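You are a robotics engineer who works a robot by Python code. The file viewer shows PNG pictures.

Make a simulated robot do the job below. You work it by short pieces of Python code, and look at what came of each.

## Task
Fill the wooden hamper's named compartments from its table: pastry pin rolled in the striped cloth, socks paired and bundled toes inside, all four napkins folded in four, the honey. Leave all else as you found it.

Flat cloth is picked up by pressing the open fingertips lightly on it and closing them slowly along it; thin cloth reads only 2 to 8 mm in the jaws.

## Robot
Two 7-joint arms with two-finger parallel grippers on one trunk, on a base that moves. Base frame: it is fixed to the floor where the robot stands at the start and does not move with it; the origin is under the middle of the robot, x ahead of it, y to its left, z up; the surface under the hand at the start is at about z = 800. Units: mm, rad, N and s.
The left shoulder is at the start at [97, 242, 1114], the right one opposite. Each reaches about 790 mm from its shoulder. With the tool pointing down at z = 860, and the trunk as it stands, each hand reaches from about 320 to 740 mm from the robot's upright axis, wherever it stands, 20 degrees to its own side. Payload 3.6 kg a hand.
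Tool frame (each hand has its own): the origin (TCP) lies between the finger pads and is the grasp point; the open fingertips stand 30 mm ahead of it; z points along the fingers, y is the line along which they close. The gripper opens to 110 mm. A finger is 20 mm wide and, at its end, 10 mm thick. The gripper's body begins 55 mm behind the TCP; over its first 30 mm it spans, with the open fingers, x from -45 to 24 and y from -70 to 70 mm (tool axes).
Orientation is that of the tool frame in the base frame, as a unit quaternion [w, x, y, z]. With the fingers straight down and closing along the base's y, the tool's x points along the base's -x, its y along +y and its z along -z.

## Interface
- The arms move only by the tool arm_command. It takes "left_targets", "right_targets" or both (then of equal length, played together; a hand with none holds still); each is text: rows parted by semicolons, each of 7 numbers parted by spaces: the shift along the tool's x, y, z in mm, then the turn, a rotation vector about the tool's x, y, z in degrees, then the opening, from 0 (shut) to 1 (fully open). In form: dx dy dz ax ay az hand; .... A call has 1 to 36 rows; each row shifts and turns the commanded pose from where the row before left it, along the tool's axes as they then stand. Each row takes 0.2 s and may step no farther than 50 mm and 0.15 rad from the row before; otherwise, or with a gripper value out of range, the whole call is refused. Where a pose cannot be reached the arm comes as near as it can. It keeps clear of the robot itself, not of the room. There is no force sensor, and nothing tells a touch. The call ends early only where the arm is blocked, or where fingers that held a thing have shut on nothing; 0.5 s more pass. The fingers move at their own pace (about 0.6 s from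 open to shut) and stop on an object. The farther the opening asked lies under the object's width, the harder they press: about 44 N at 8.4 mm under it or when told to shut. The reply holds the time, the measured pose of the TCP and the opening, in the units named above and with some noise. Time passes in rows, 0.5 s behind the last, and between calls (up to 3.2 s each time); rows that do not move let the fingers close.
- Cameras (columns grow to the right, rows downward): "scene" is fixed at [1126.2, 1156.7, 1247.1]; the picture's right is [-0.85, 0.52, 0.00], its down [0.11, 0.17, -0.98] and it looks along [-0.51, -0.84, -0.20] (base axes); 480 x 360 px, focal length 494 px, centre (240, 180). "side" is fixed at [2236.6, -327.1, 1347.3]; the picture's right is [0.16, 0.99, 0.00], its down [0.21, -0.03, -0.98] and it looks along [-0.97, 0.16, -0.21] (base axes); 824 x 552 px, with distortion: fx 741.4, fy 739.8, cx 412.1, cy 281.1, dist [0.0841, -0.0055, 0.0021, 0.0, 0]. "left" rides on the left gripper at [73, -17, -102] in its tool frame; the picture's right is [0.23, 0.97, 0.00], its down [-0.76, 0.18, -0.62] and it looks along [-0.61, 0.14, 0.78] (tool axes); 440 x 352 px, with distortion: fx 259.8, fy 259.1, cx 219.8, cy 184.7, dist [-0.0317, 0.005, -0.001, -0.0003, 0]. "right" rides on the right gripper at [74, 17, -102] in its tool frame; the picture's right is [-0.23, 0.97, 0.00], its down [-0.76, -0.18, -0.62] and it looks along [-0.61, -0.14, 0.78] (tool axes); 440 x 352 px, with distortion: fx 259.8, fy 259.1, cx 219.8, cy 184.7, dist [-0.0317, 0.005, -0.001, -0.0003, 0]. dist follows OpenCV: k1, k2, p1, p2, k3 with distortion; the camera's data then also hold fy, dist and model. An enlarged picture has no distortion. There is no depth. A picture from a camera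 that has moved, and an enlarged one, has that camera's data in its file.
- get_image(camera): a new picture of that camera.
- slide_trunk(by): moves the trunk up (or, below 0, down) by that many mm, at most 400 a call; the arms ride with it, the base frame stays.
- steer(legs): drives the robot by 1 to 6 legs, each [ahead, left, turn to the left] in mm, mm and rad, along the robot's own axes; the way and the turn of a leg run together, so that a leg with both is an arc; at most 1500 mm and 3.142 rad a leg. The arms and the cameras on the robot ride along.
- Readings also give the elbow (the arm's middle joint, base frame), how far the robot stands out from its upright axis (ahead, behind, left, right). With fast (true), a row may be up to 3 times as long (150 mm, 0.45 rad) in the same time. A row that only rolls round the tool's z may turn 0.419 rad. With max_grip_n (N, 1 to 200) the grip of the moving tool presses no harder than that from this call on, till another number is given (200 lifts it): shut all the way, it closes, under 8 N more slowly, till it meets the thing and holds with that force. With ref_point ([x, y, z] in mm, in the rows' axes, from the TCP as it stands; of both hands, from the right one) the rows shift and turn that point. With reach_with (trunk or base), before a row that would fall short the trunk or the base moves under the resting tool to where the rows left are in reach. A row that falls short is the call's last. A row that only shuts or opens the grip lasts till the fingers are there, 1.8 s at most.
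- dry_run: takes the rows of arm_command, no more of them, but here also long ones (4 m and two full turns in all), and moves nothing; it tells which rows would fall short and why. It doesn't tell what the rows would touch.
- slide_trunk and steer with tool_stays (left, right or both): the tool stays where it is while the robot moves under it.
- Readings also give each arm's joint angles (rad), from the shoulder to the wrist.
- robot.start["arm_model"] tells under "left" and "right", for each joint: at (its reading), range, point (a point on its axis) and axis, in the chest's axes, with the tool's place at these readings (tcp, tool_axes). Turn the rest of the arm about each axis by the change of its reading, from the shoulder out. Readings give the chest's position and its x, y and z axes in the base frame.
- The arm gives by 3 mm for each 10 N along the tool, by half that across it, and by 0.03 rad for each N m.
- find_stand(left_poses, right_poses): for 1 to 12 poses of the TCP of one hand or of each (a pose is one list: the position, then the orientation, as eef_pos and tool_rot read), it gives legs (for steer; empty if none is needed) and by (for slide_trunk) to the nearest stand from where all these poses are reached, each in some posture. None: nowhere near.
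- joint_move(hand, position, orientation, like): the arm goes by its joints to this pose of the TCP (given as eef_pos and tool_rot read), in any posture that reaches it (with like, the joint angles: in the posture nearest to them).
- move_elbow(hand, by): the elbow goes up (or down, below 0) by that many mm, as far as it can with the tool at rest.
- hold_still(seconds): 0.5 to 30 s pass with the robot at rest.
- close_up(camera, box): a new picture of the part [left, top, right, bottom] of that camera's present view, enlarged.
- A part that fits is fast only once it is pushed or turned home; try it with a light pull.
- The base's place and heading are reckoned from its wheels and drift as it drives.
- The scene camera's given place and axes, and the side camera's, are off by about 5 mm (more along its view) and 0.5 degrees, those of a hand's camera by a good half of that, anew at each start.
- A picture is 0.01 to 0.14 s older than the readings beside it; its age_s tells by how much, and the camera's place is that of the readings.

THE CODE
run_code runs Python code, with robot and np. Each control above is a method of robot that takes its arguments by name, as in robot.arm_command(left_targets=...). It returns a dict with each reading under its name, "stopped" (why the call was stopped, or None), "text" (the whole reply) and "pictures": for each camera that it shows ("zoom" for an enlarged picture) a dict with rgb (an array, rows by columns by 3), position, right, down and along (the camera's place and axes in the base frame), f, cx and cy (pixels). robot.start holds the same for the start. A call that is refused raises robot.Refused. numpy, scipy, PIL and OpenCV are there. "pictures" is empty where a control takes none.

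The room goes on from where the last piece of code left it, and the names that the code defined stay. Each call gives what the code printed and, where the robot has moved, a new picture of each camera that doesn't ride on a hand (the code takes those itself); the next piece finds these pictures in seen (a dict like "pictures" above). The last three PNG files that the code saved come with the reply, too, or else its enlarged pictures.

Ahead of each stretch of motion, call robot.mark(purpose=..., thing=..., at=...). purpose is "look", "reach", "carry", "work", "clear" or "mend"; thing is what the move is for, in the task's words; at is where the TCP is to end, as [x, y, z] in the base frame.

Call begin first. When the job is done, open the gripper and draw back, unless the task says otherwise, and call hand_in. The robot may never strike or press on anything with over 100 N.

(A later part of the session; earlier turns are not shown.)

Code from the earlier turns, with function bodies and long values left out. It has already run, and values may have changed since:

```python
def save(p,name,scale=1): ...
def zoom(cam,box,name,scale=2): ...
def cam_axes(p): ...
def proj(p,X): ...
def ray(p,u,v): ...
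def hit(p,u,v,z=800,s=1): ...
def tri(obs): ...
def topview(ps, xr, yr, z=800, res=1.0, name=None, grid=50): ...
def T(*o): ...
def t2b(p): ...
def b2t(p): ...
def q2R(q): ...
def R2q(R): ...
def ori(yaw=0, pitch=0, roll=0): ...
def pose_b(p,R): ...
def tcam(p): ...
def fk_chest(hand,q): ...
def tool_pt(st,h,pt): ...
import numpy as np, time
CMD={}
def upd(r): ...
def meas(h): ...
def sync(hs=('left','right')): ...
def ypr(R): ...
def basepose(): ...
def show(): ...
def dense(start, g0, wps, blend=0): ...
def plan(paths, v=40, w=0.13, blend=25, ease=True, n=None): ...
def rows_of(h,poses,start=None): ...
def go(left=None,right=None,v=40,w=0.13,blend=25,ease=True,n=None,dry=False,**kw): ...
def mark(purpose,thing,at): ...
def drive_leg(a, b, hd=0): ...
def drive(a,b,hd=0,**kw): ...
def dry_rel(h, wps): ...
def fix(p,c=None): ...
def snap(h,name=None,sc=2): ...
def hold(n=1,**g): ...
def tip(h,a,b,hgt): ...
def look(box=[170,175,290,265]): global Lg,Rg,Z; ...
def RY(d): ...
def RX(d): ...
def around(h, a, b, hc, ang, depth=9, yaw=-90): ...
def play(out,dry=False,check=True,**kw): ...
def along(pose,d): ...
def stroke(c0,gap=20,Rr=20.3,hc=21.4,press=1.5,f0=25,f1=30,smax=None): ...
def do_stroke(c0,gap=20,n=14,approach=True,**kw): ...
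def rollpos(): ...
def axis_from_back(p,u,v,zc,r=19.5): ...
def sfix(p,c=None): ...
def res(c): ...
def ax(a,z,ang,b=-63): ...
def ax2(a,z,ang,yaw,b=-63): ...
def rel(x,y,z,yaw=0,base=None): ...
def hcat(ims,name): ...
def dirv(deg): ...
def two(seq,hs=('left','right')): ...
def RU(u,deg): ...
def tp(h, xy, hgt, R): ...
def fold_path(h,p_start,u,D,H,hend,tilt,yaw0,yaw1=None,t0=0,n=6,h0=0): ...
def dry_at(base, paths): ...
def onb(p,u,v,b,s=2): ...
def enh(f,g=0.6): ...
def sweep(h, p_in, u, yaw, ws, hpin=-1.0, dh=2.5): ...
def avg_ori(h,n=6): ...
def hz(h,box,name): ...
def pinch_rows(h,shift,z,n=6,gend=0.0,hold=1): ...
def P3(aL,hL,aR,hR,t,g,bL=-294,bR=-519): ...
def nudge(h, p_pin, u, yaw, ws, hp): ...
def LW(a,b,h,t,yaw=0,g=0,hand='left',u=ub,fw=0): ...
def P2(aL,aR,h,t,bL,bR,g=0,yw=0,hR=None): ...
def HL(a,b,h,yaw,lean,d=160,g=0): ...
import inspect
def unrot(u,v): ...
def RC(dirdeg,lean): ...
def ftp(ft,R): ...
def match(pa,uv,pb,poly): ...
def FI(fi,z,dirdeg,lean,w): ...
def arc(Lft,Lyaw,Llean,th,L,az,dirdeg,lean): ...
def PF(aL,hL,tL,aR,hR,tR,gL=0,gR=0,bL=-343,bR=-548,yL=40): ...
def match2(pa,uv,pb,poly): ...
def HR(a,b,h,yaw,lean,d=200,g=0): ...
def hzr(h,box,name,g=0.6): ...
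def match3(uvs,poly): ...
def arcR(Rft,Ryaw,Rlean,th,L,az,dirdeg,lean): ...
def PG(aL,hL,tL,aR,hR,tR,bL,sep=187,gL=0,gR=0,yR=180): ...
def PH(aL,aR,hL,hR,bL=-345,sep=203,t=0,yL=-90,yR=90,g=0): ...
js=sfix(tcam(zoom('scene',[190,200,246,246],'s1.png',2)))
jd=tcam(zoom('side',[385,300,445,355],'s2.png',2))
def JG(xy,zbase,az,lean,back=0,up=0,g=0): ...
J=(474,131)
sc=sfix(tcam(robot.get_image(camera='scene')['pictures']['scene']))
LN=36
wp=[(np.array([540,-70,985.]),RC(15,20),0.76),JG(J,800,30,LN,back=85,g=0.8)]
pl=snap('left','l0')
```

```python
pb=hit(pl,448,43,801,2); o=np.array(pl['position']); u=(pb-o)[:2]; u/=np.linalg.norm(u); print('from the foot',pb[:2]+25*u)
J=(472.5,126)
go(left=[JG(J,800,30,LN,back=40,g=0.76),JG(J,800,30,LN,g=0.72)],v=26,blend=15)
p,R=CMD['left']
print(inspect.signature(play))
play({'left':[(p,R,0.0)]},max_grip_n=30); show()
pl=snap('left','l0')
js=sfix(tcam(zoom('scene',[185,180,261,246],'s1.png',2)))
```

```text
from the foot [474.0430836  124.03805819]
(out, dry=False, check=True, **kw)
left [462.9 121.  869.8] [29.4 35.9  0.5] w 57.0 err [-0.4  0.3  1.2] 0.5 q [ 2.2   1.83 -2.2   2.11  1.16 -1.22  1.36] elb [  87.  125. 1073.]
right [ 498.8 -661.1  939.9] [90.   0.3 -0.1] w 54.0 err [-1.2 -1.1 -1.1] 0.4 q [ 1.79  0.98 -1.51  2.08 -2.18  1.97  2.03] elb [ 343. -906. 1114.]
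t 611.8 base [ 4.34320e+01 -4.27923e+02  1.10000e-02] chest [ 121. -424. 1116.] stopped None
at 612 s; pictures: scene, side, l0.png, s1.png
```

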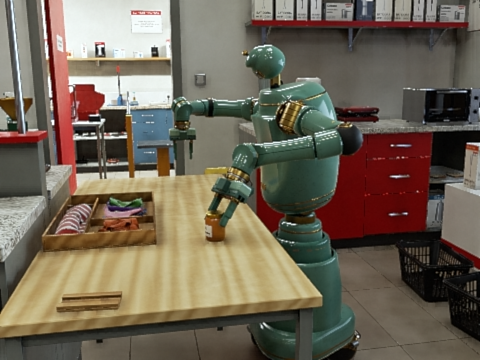

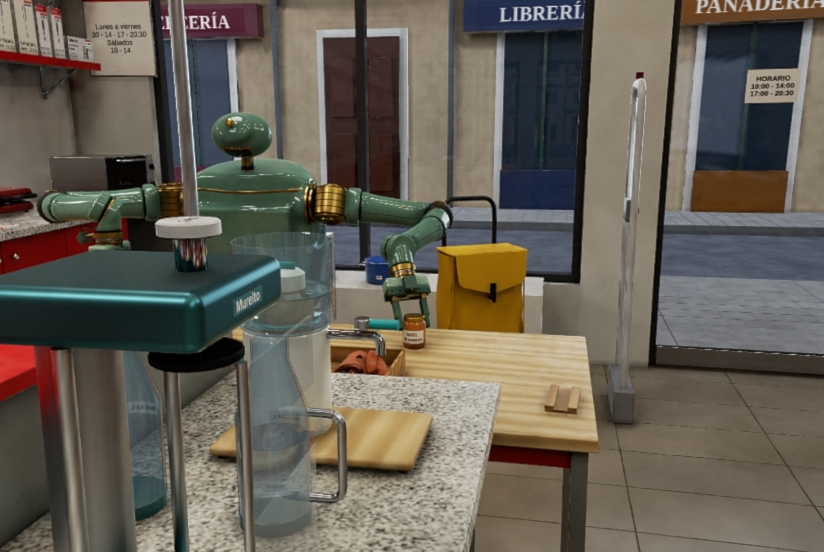

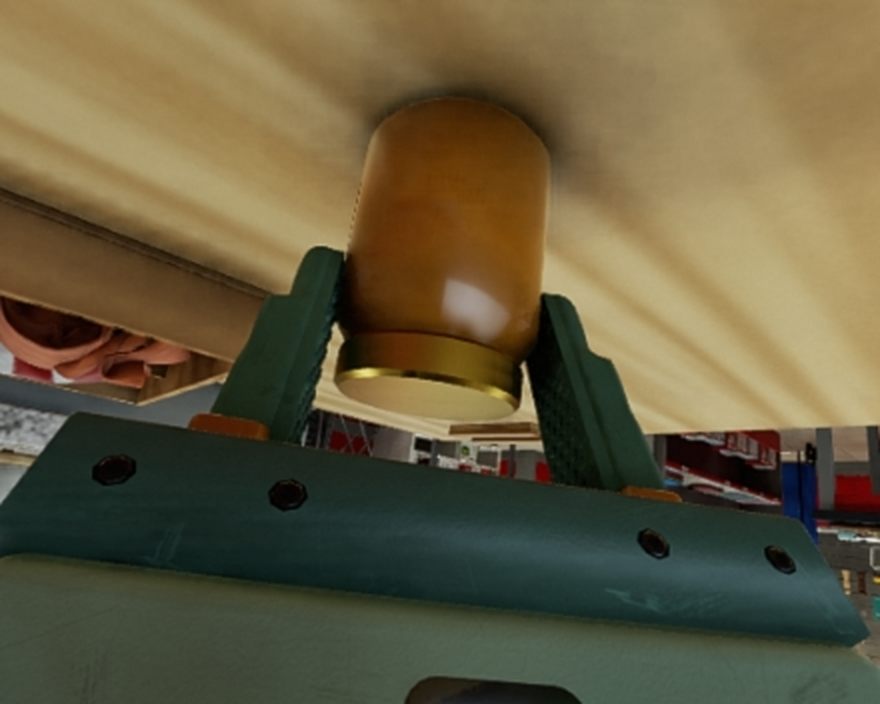

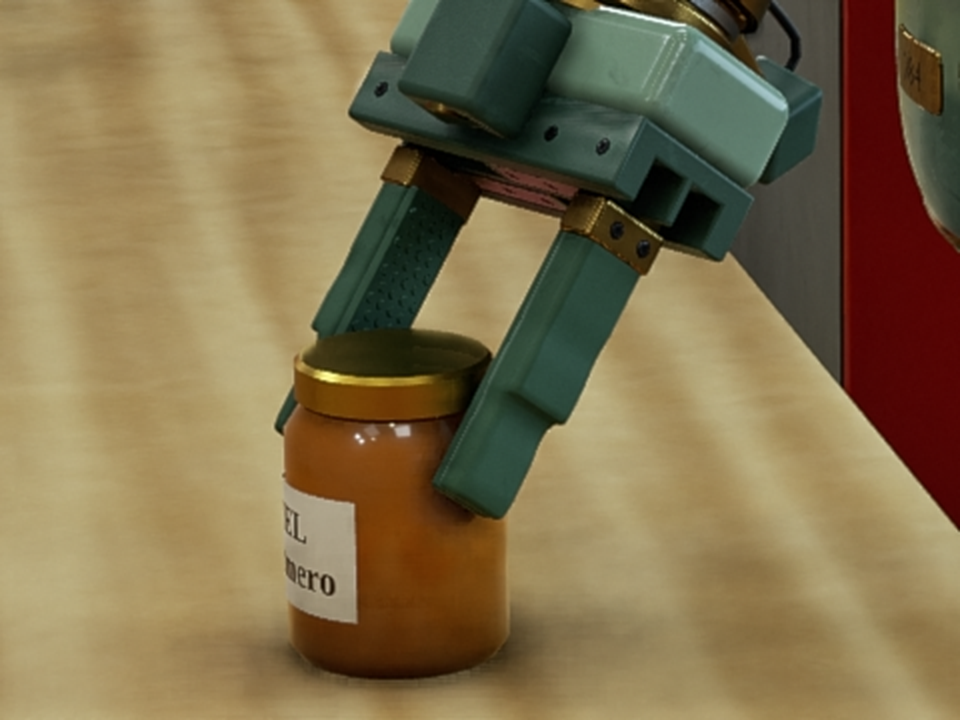

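```python
mark('carry','honey',JG((893,-299),806,-3,LN)[0])
go(left=[JG((478,122),800,29,LN,up=70),JG((563,16),800,16,LN,up=125)],v=30,w=0.1,blend=35); show()
if 54<meas('left')[2]<60 if len(meas('left'))>2 else True:
    drive(56,-428,np.radians(-21)); sync(); show()
pl=snap('left','l0')
```

```text
left [552.1  12.6 993.7] [15.8 35.9  0.1] w 57.0 err [-0.7 -0.5  0.1] 0.2 q [ 2.2   1.46 -1.89  2.1   1.57 -1.47  1.4 ] elb [ 193.  126. 1131.]
right [ 499.2 -660.8  939.8] [90.   0.3 -0.1] w 54.0 err [-0.8 -0.8 -1.2] 0.4 q [ 1.78  0.98 -1.52  2.07 -2.19  1.97  2.03] elb [ 343. -906. 1116.]
t 614.0 base [ 4.34320e+01 -4.27923e+02  1.10000e-02] chest [ 120. -424. 1119.] stopped None
left [ 689.  -204.3  993.3] [-5.6 36.  -0. ] w 57.0 err [0. 0. 0.] 0.0 q [ 2.2   1.46 -1.89  2.1   1.57 -1.47  1.4 ] elb [ 396.   32. 1131.]
right [ 393.7 -811.9  939.7] [68.5  0.4 -0. ] w 54.0 err [0. 0. 0.] 0.0 q [ 1.78  0.98 -1.52  2.07 -2.19  1.96  2.03] elb [ 158. -983. 1116.]
t 615.6 base [ 5.5375e+01 -4.2534e+02 -3.6100e-01] chest [ 128. -453. 1119.] stopped None
at 616 s; pictures: scene, side, l0.png
```

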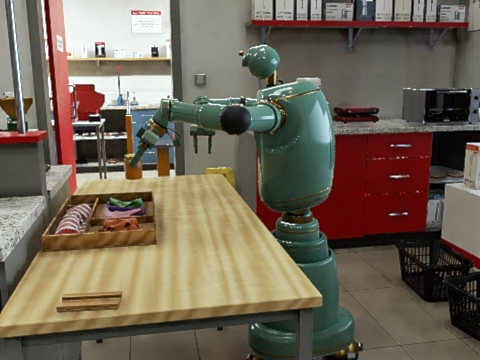

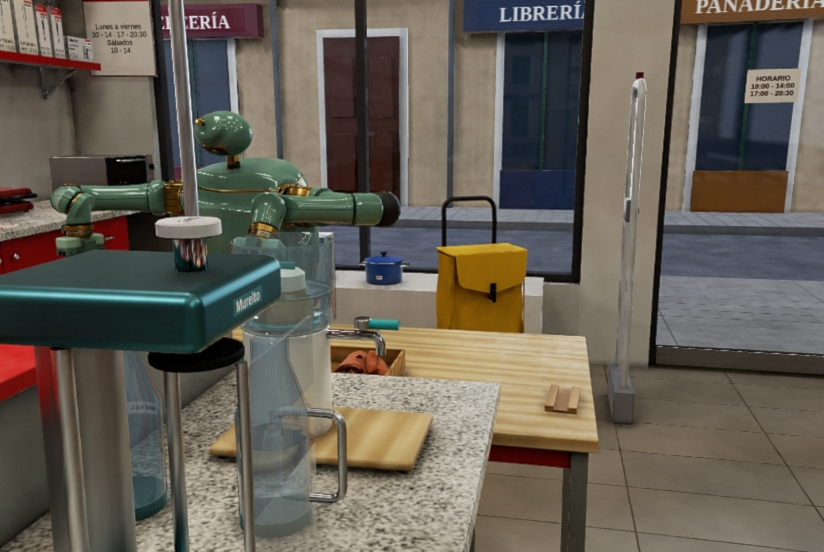

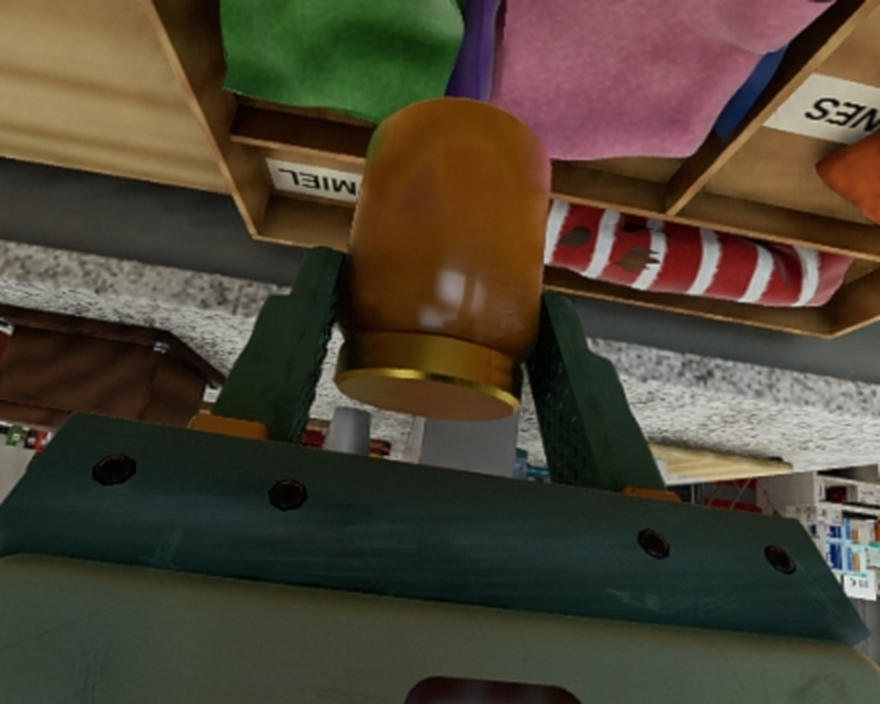

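```python
go(left=[JG((850,-285),806,-3,LN,up=100),JG((885,-297),806,-2,LN,up=62)],v=28,w=0.1,blend=30); show()
pl=snap('left','l0')
hcat([topview([pl],(800,980),(-390,-210),845,0.3,grid=10),topview([pl],(800,980),(-390,-210),831,0.3,grid=10)],'t0.png')
js=sfix(tcam(zoom('scene',[55,150,135,222],'s1.png',2)))
```

```text
left [ 873.7 -296.   936.3] [-2.3 35.9  0.3] w 57.0 err [-0.8  0.6 -0.3] 0.3 q [ 1.89  0.79 -1.85  1.16  1.56 -1.11  1.15] elb [ 525. -129. 1132.]
right [ 394.  -811.9  939.8] [68.6  0.5 -0.1] w 54.0 err [0.3 0.  0.1] 0.2 q [ 1.78  0.98 -1.52  2.07 -2.19  1.96  2.03] elb [ 158. -983. 1117.]
t 618.1 base [ 5.5375e+01 -4.2534e+02 -3.5900e-01] chest [ 128. -453. 1119.] stopped None
at 618 s; pictures: scene, side, l0.png, t0.png, s1.png
```

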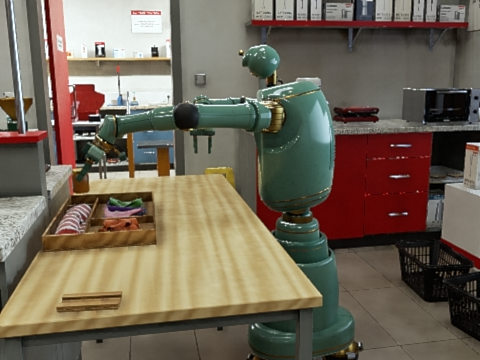

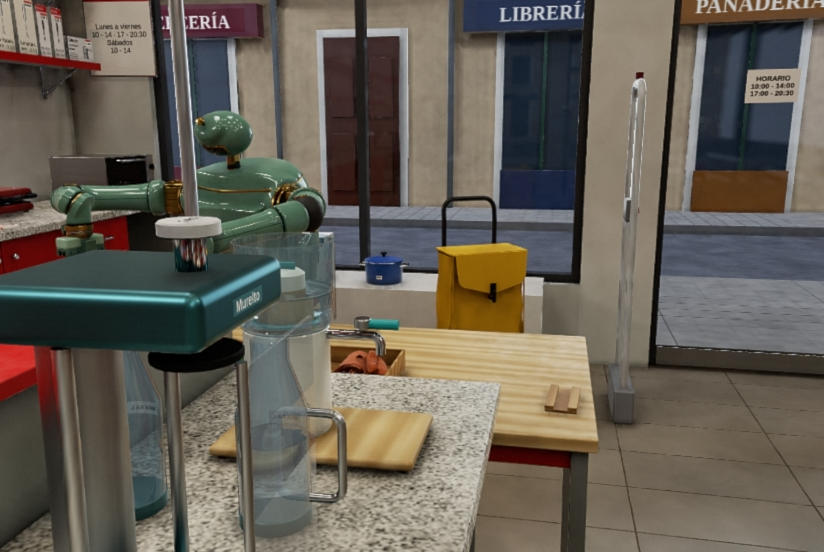

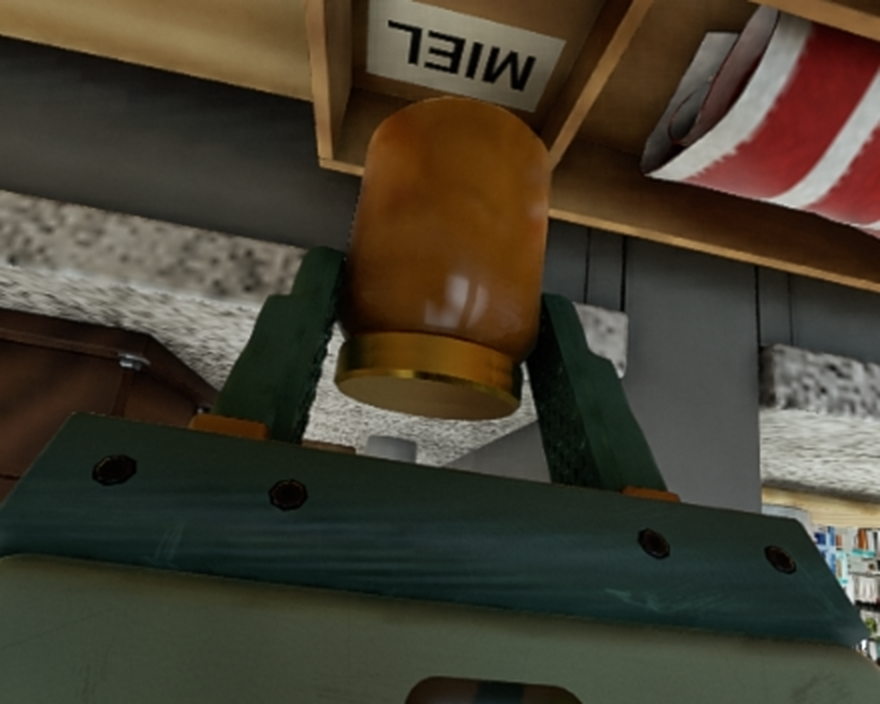

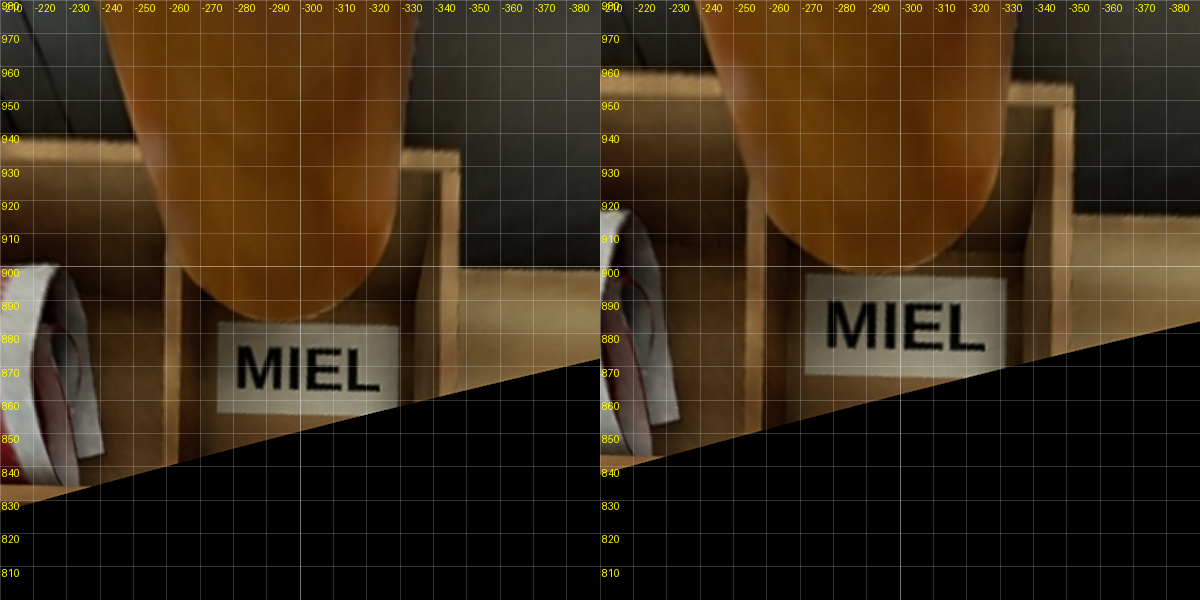

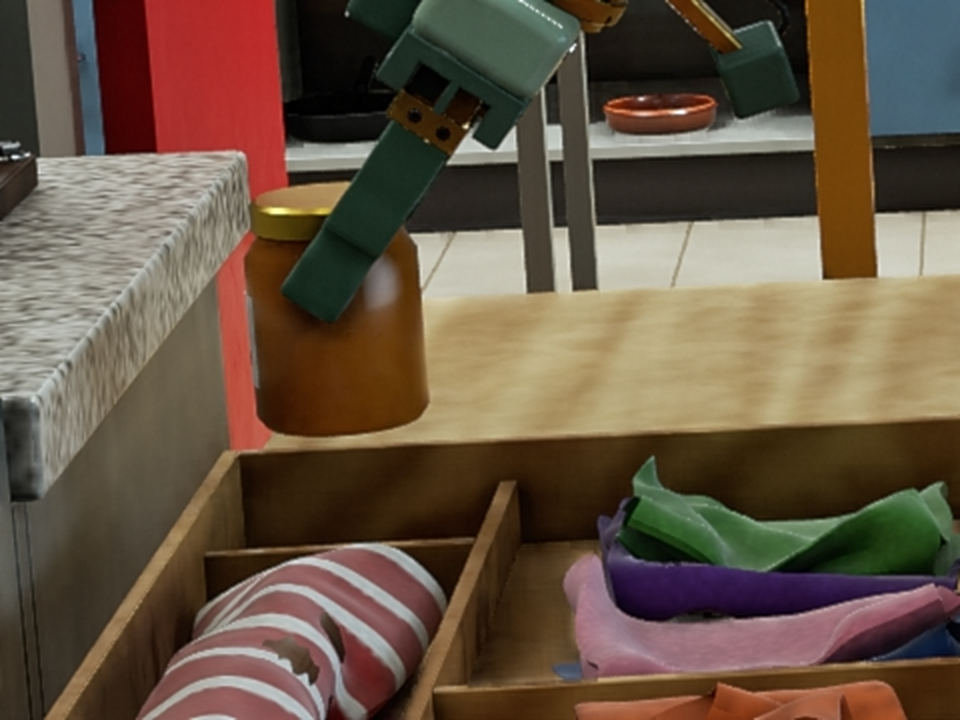

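```python
JM=(886,-296)
go(left=[JG(JM,806,-1.5,LN,up=30),JG(JM,806,-1.5,LN,up=6),JG(JM,806,-1.5,LN,up=-2)],v=13,blend=6); show()
pl=snap('left','l0')
js=sfix(tcam(zoom('scene',[60,168,120,222],'s1.png',2)))
```

```text
left [ 874.5 -295.1  877. ] [-1.7 36.3  0.5] w 57.0 err [-0.9  0.6  4.4] 0.6 q [ 1.79  0.76 -1.89  1.11  1.46 -0.98  1.19] elb [ 530. -139. 1107.]
right [ 393.1 -812.   939.6] [68.6  0.5 -0.1] w 54.0 err [-0.6 -0.1 -0.1] 0.2 q [ 1.78  0.98 -1.52  2.07 -2.19  1.96  2.03] elb [ 158. -983. 1116.]
t 620.1 base [ 5.5375e+01 -4.2534e+02 -3.5900e-01] chest [ 127. -453. 1119.] stopped None
at 620 s; pictures: scene, side, l0.png, s1.png
```

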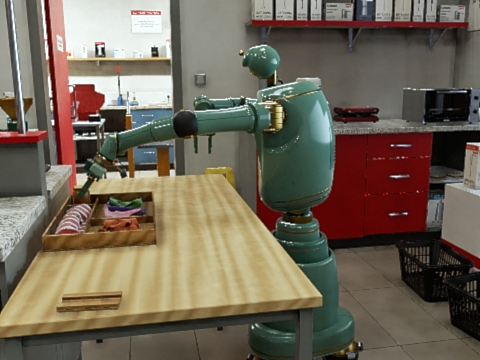

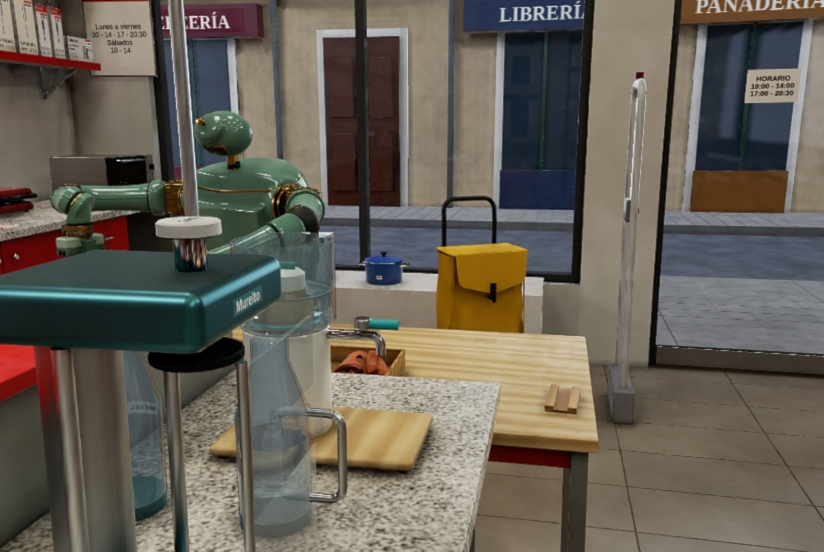

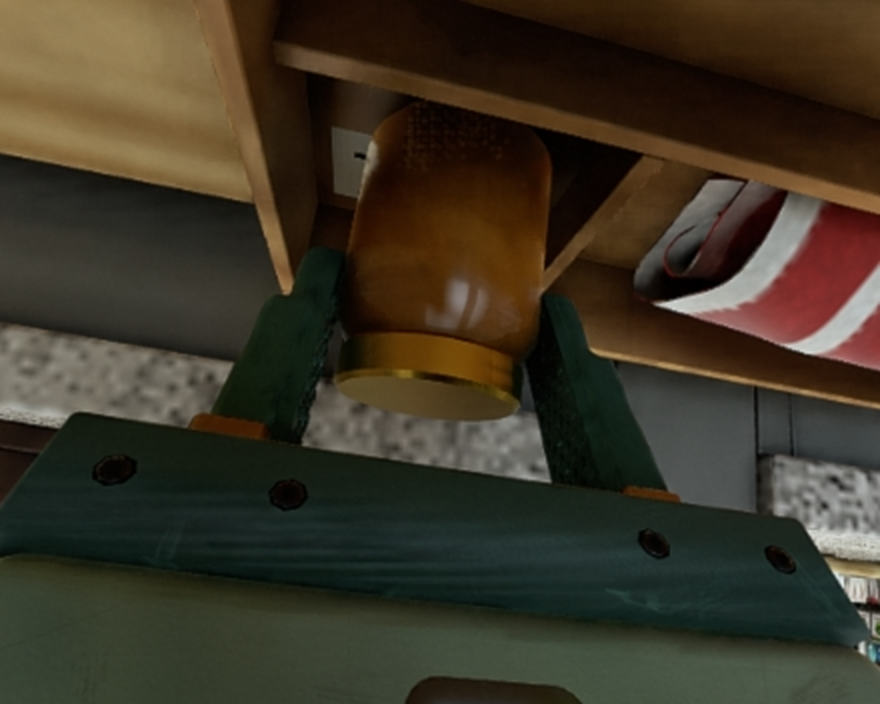

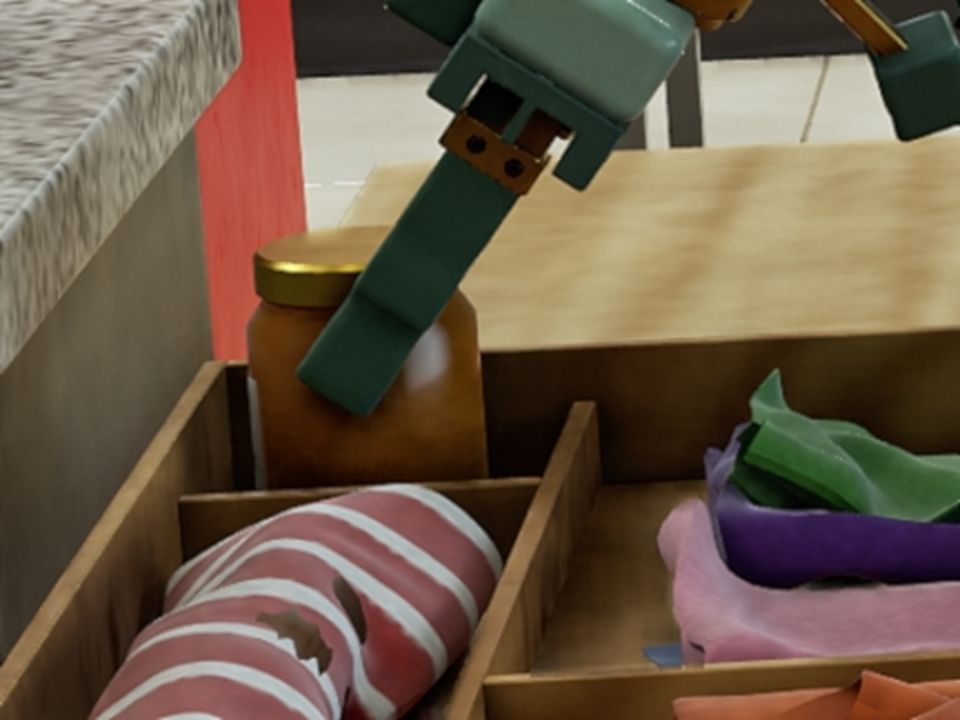

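```python
mark('clear','honey',[600,-170,1010])
play({'left':[JG(JM,806,-1.5,LN,up=1.5,g=0.6),JG(JM,806,-1.5,LN,up=2.5,g=0.62)]})
go(left=[JG(JM,806,-1.5,LN,up=6,back=20,g=0.64),JG(JM,806,-1.5,LN,up=20,back=80,g=0.8)],v=18,blend=10)
go(left=[(np.array([730,-215,1010.]),RC(-3,22),1.0)],v=36,w=0.12); show()
pl=snap('left','l0')
js=sfix(tcam(zoom('scene',[38,170,165,256],'s1.png',2)))
topview([pl],(630,960),(-380,160),825,0.5,'t0.png',grid=0)
```

```text
left [ 729.3 -215.9 1011.1] [-3.1 22.2  0.2] w 109.1 err [-0.7 -0.9  1.1] 0.3 q [ 2.24  1.21 -1.92  1.74  1.94 -1.64  1.32] elb [ 448.  -14. 1165.]
right [ 393.6 -811.9  939.7] [68.6  0.5 -0.1] w 54.0 err [-0.1 -0.   0. ] 0.2 q [ 1.79  0.98 -1.52  2.07 -2.19  1.97  2.03] elb [ 158. -984. 1116.]
t 624.7 base [ 5.54100e+01 -4.25434e+02 -3.59000e-01] chest [ 128. -453. 1118.] stopped None
at 625 s; pictures: scene, side, l0.png, s1.png, t0.png
```

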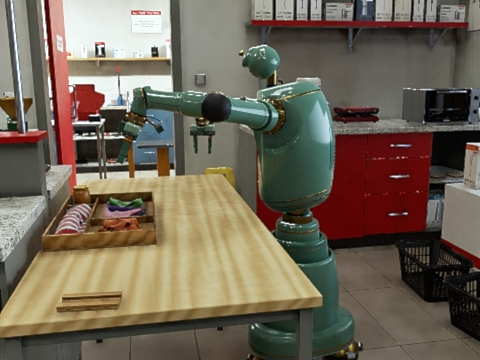

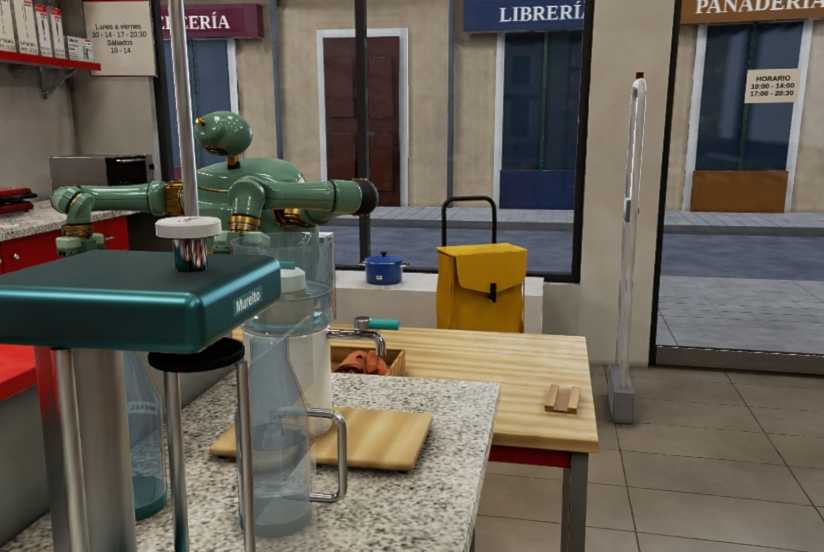

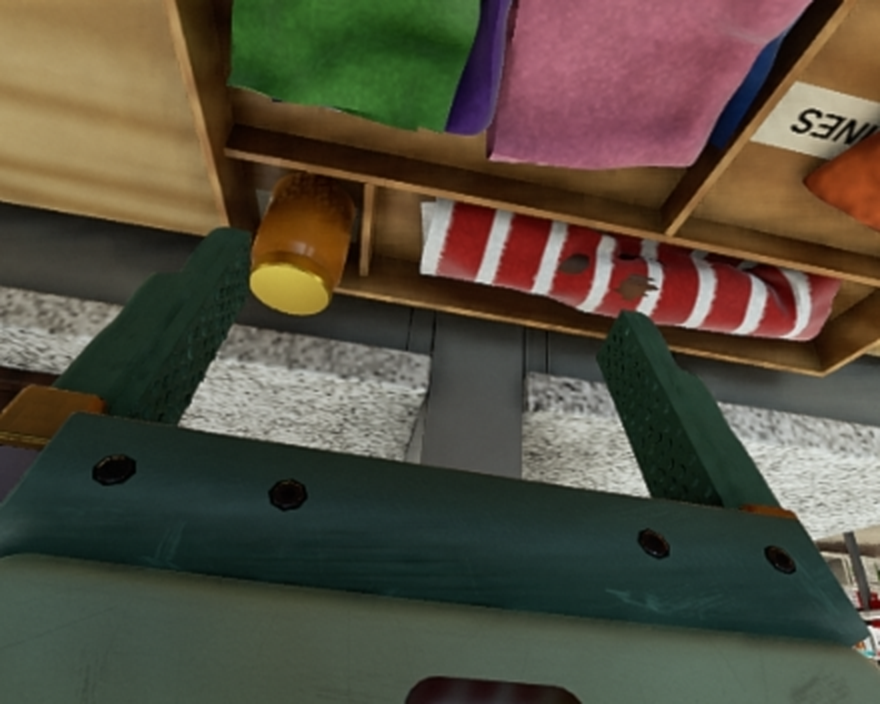

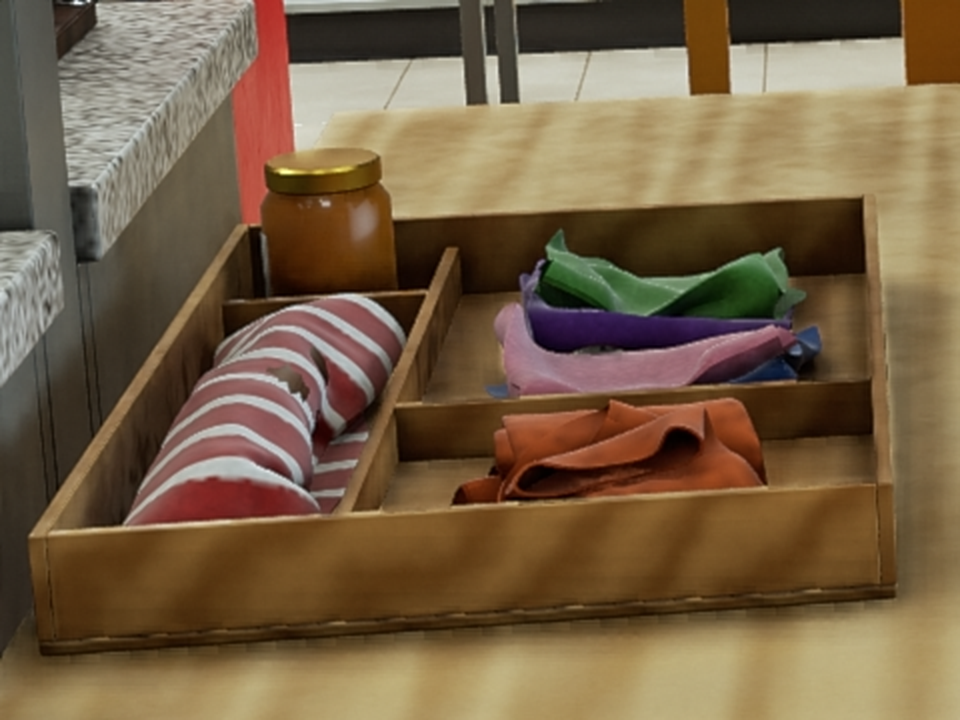

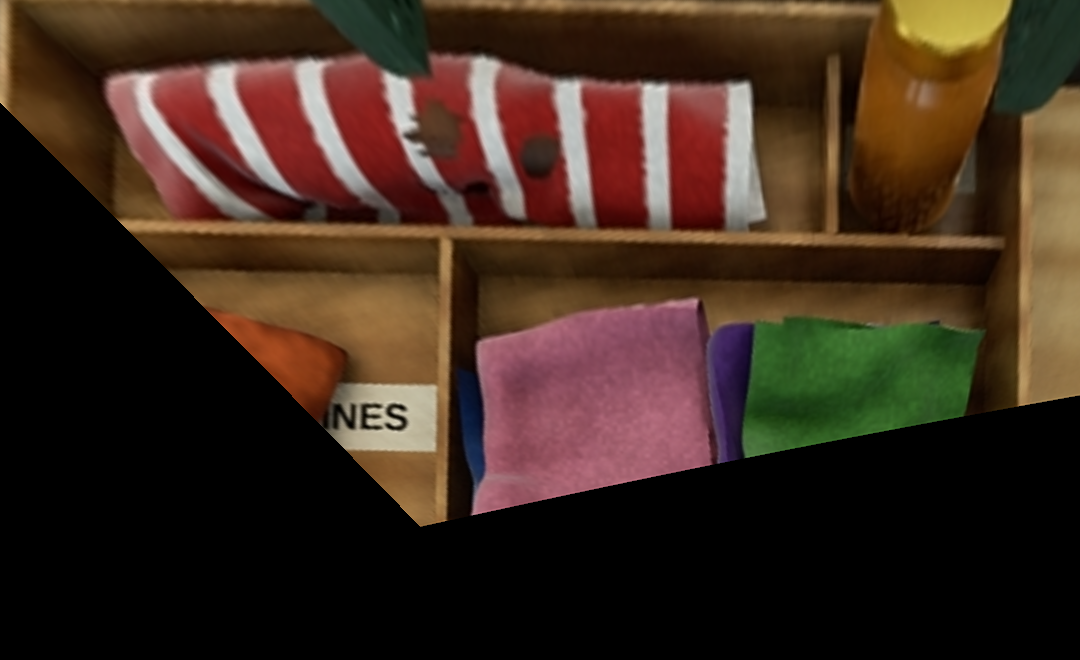

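```python
z=hz('left',[250,90,370,186],'z1.png'); enh('z1.png',0.7)
js=sfix(tcam(zoom('scene',[52,198,104,238],'s1.png',2)))
js2=sfix(tcam(zoom('scene',[95,190,155,236],'s2.png',2))); enh('s2.png',0.7)
```

```text
at 625 s; pictures: z1.png, s1.png, s2.png
```

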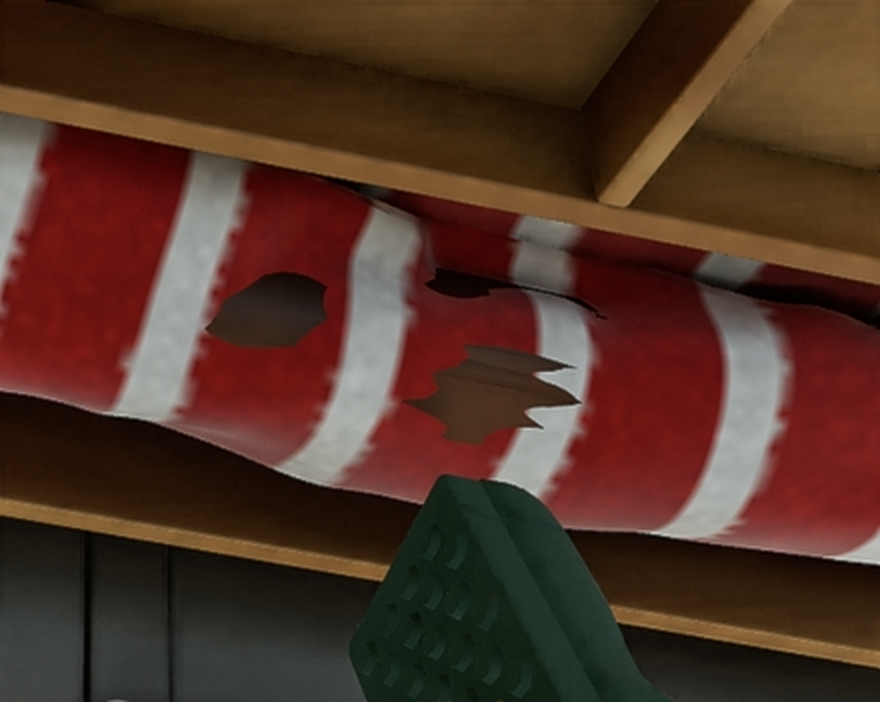

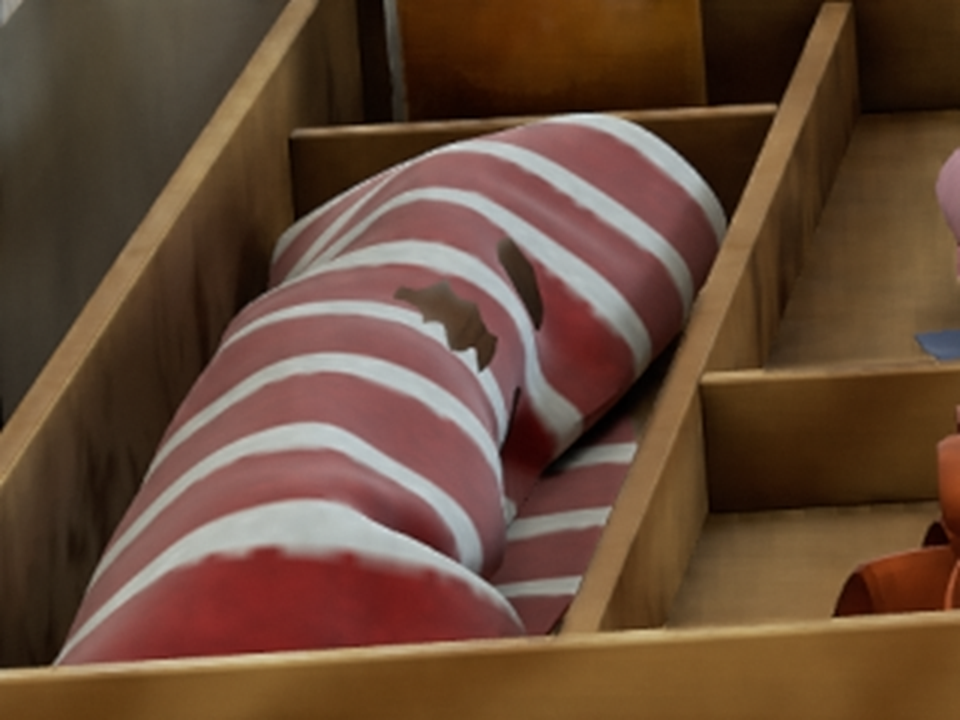

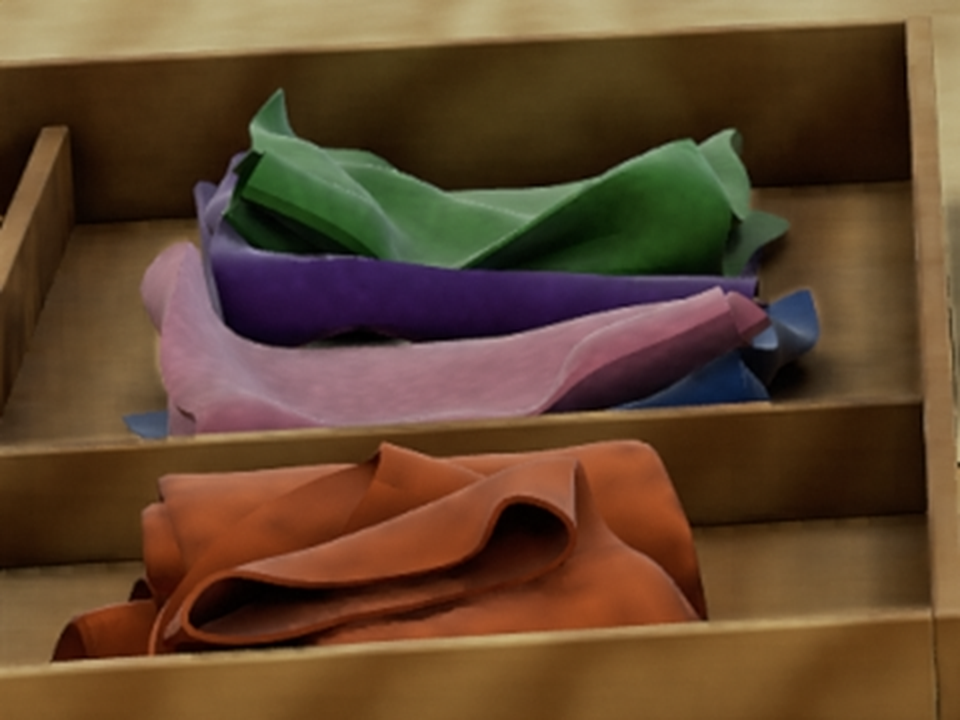

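```python
mark('clear','hamper',[600,-270,1010])
pR,RR_=CMD['right']
go(left=[(np.array([600,-270,1010.]),RC(-10,6),1.0)],right=[(pR,RR_,1.0)],v=32,w=0.11); show()
js=sfix(tcam(zoom('scene',[0,160,250,340],'s1.png',2)))
pl=snap('left','l0')
```

```text
left [ 600.1 -269.9 1010.9] [-10.1   6.1   0.1] w 109.1 err [0.1 0.1 0.9] 0.2 q [ 2.35  1.21 -1.94  2.05  2.34 -1.91  1.61] elb [ 444.  -13. 1178.]
right [ 393.5 -811.7  939.7] [68.6  0.4  0.1] w 109.9 err [-0.2  0.2  0. ] 0.2 q [ 1.79  0.98 -1.52  2.07 -2.19  1.97  2.03] elb [ 159. -983. 1116.]
t 626.4 base [ 5.5375e+01 -4.2534e+02 -3.5900e-01] chest [ 128. -453. 1118.] stopped None
at 626 s; pictures: scene, side, s1.png, l0.png
```

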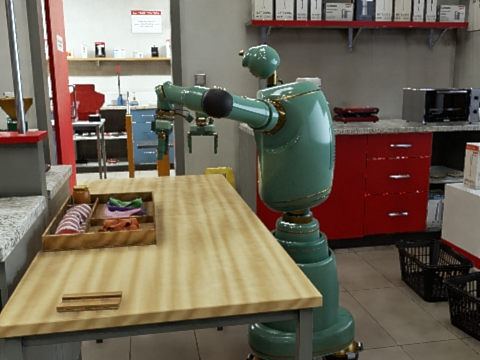

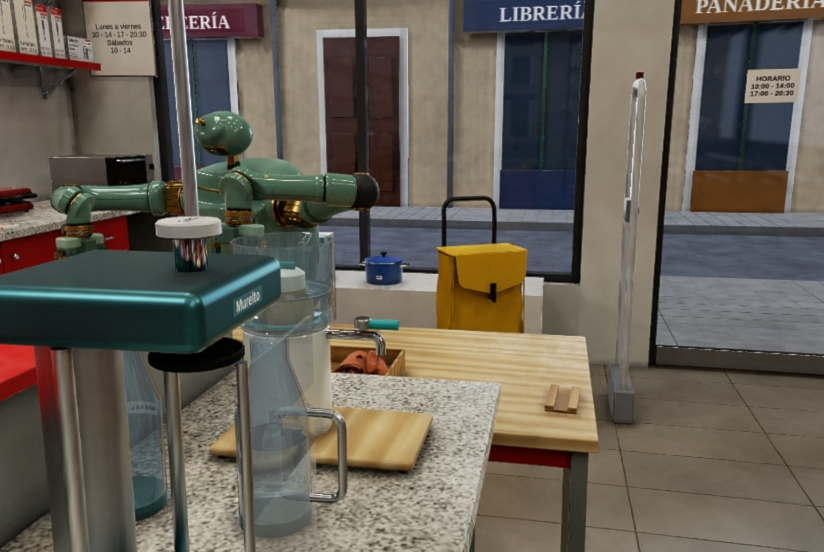

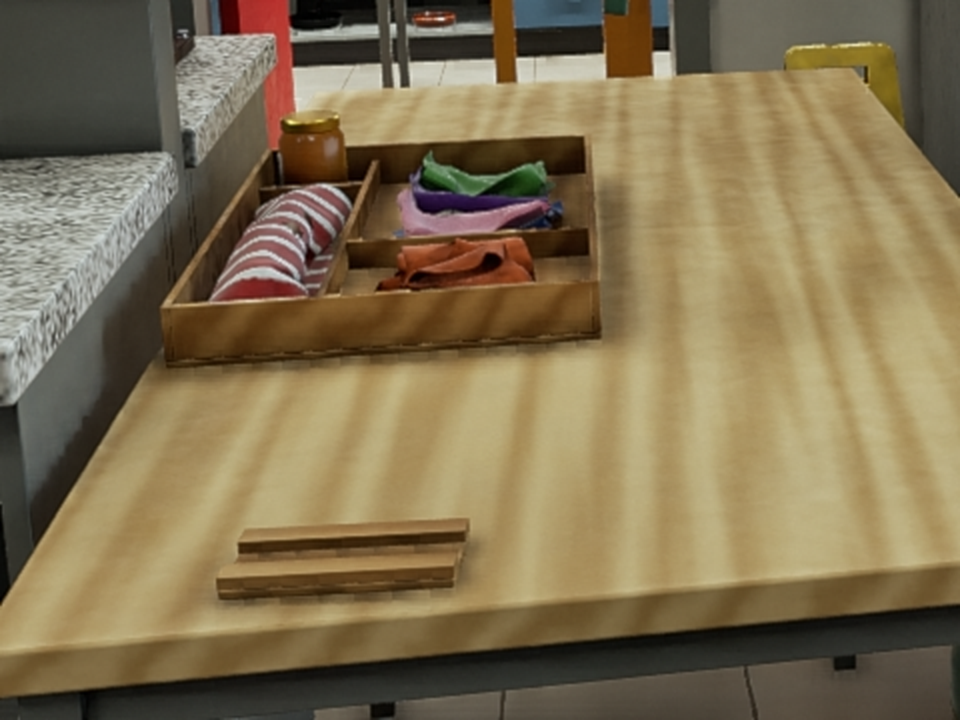

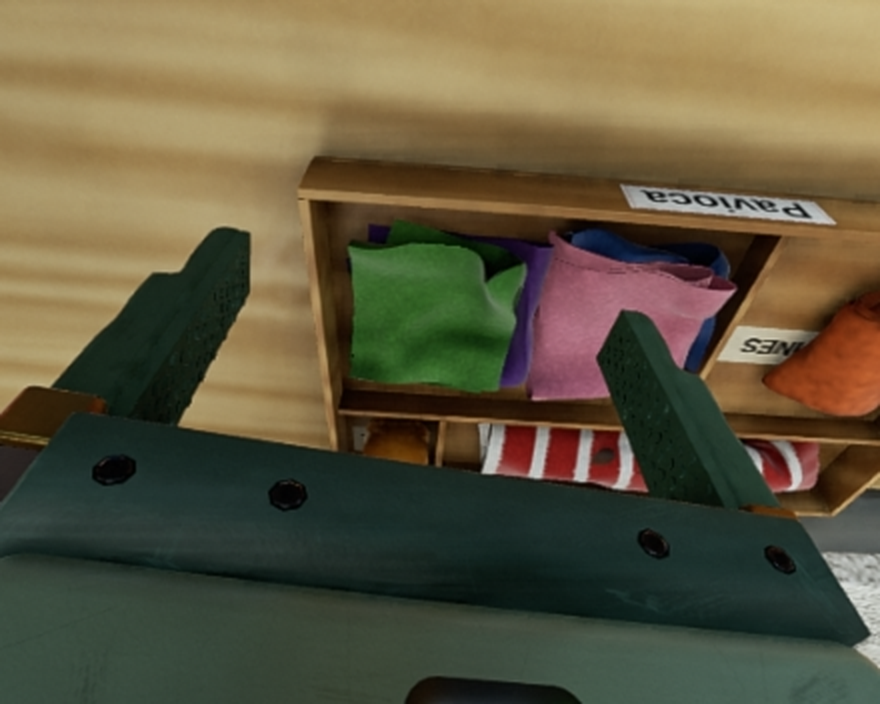

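Request:
hand_in()

```text
Handed in.
```

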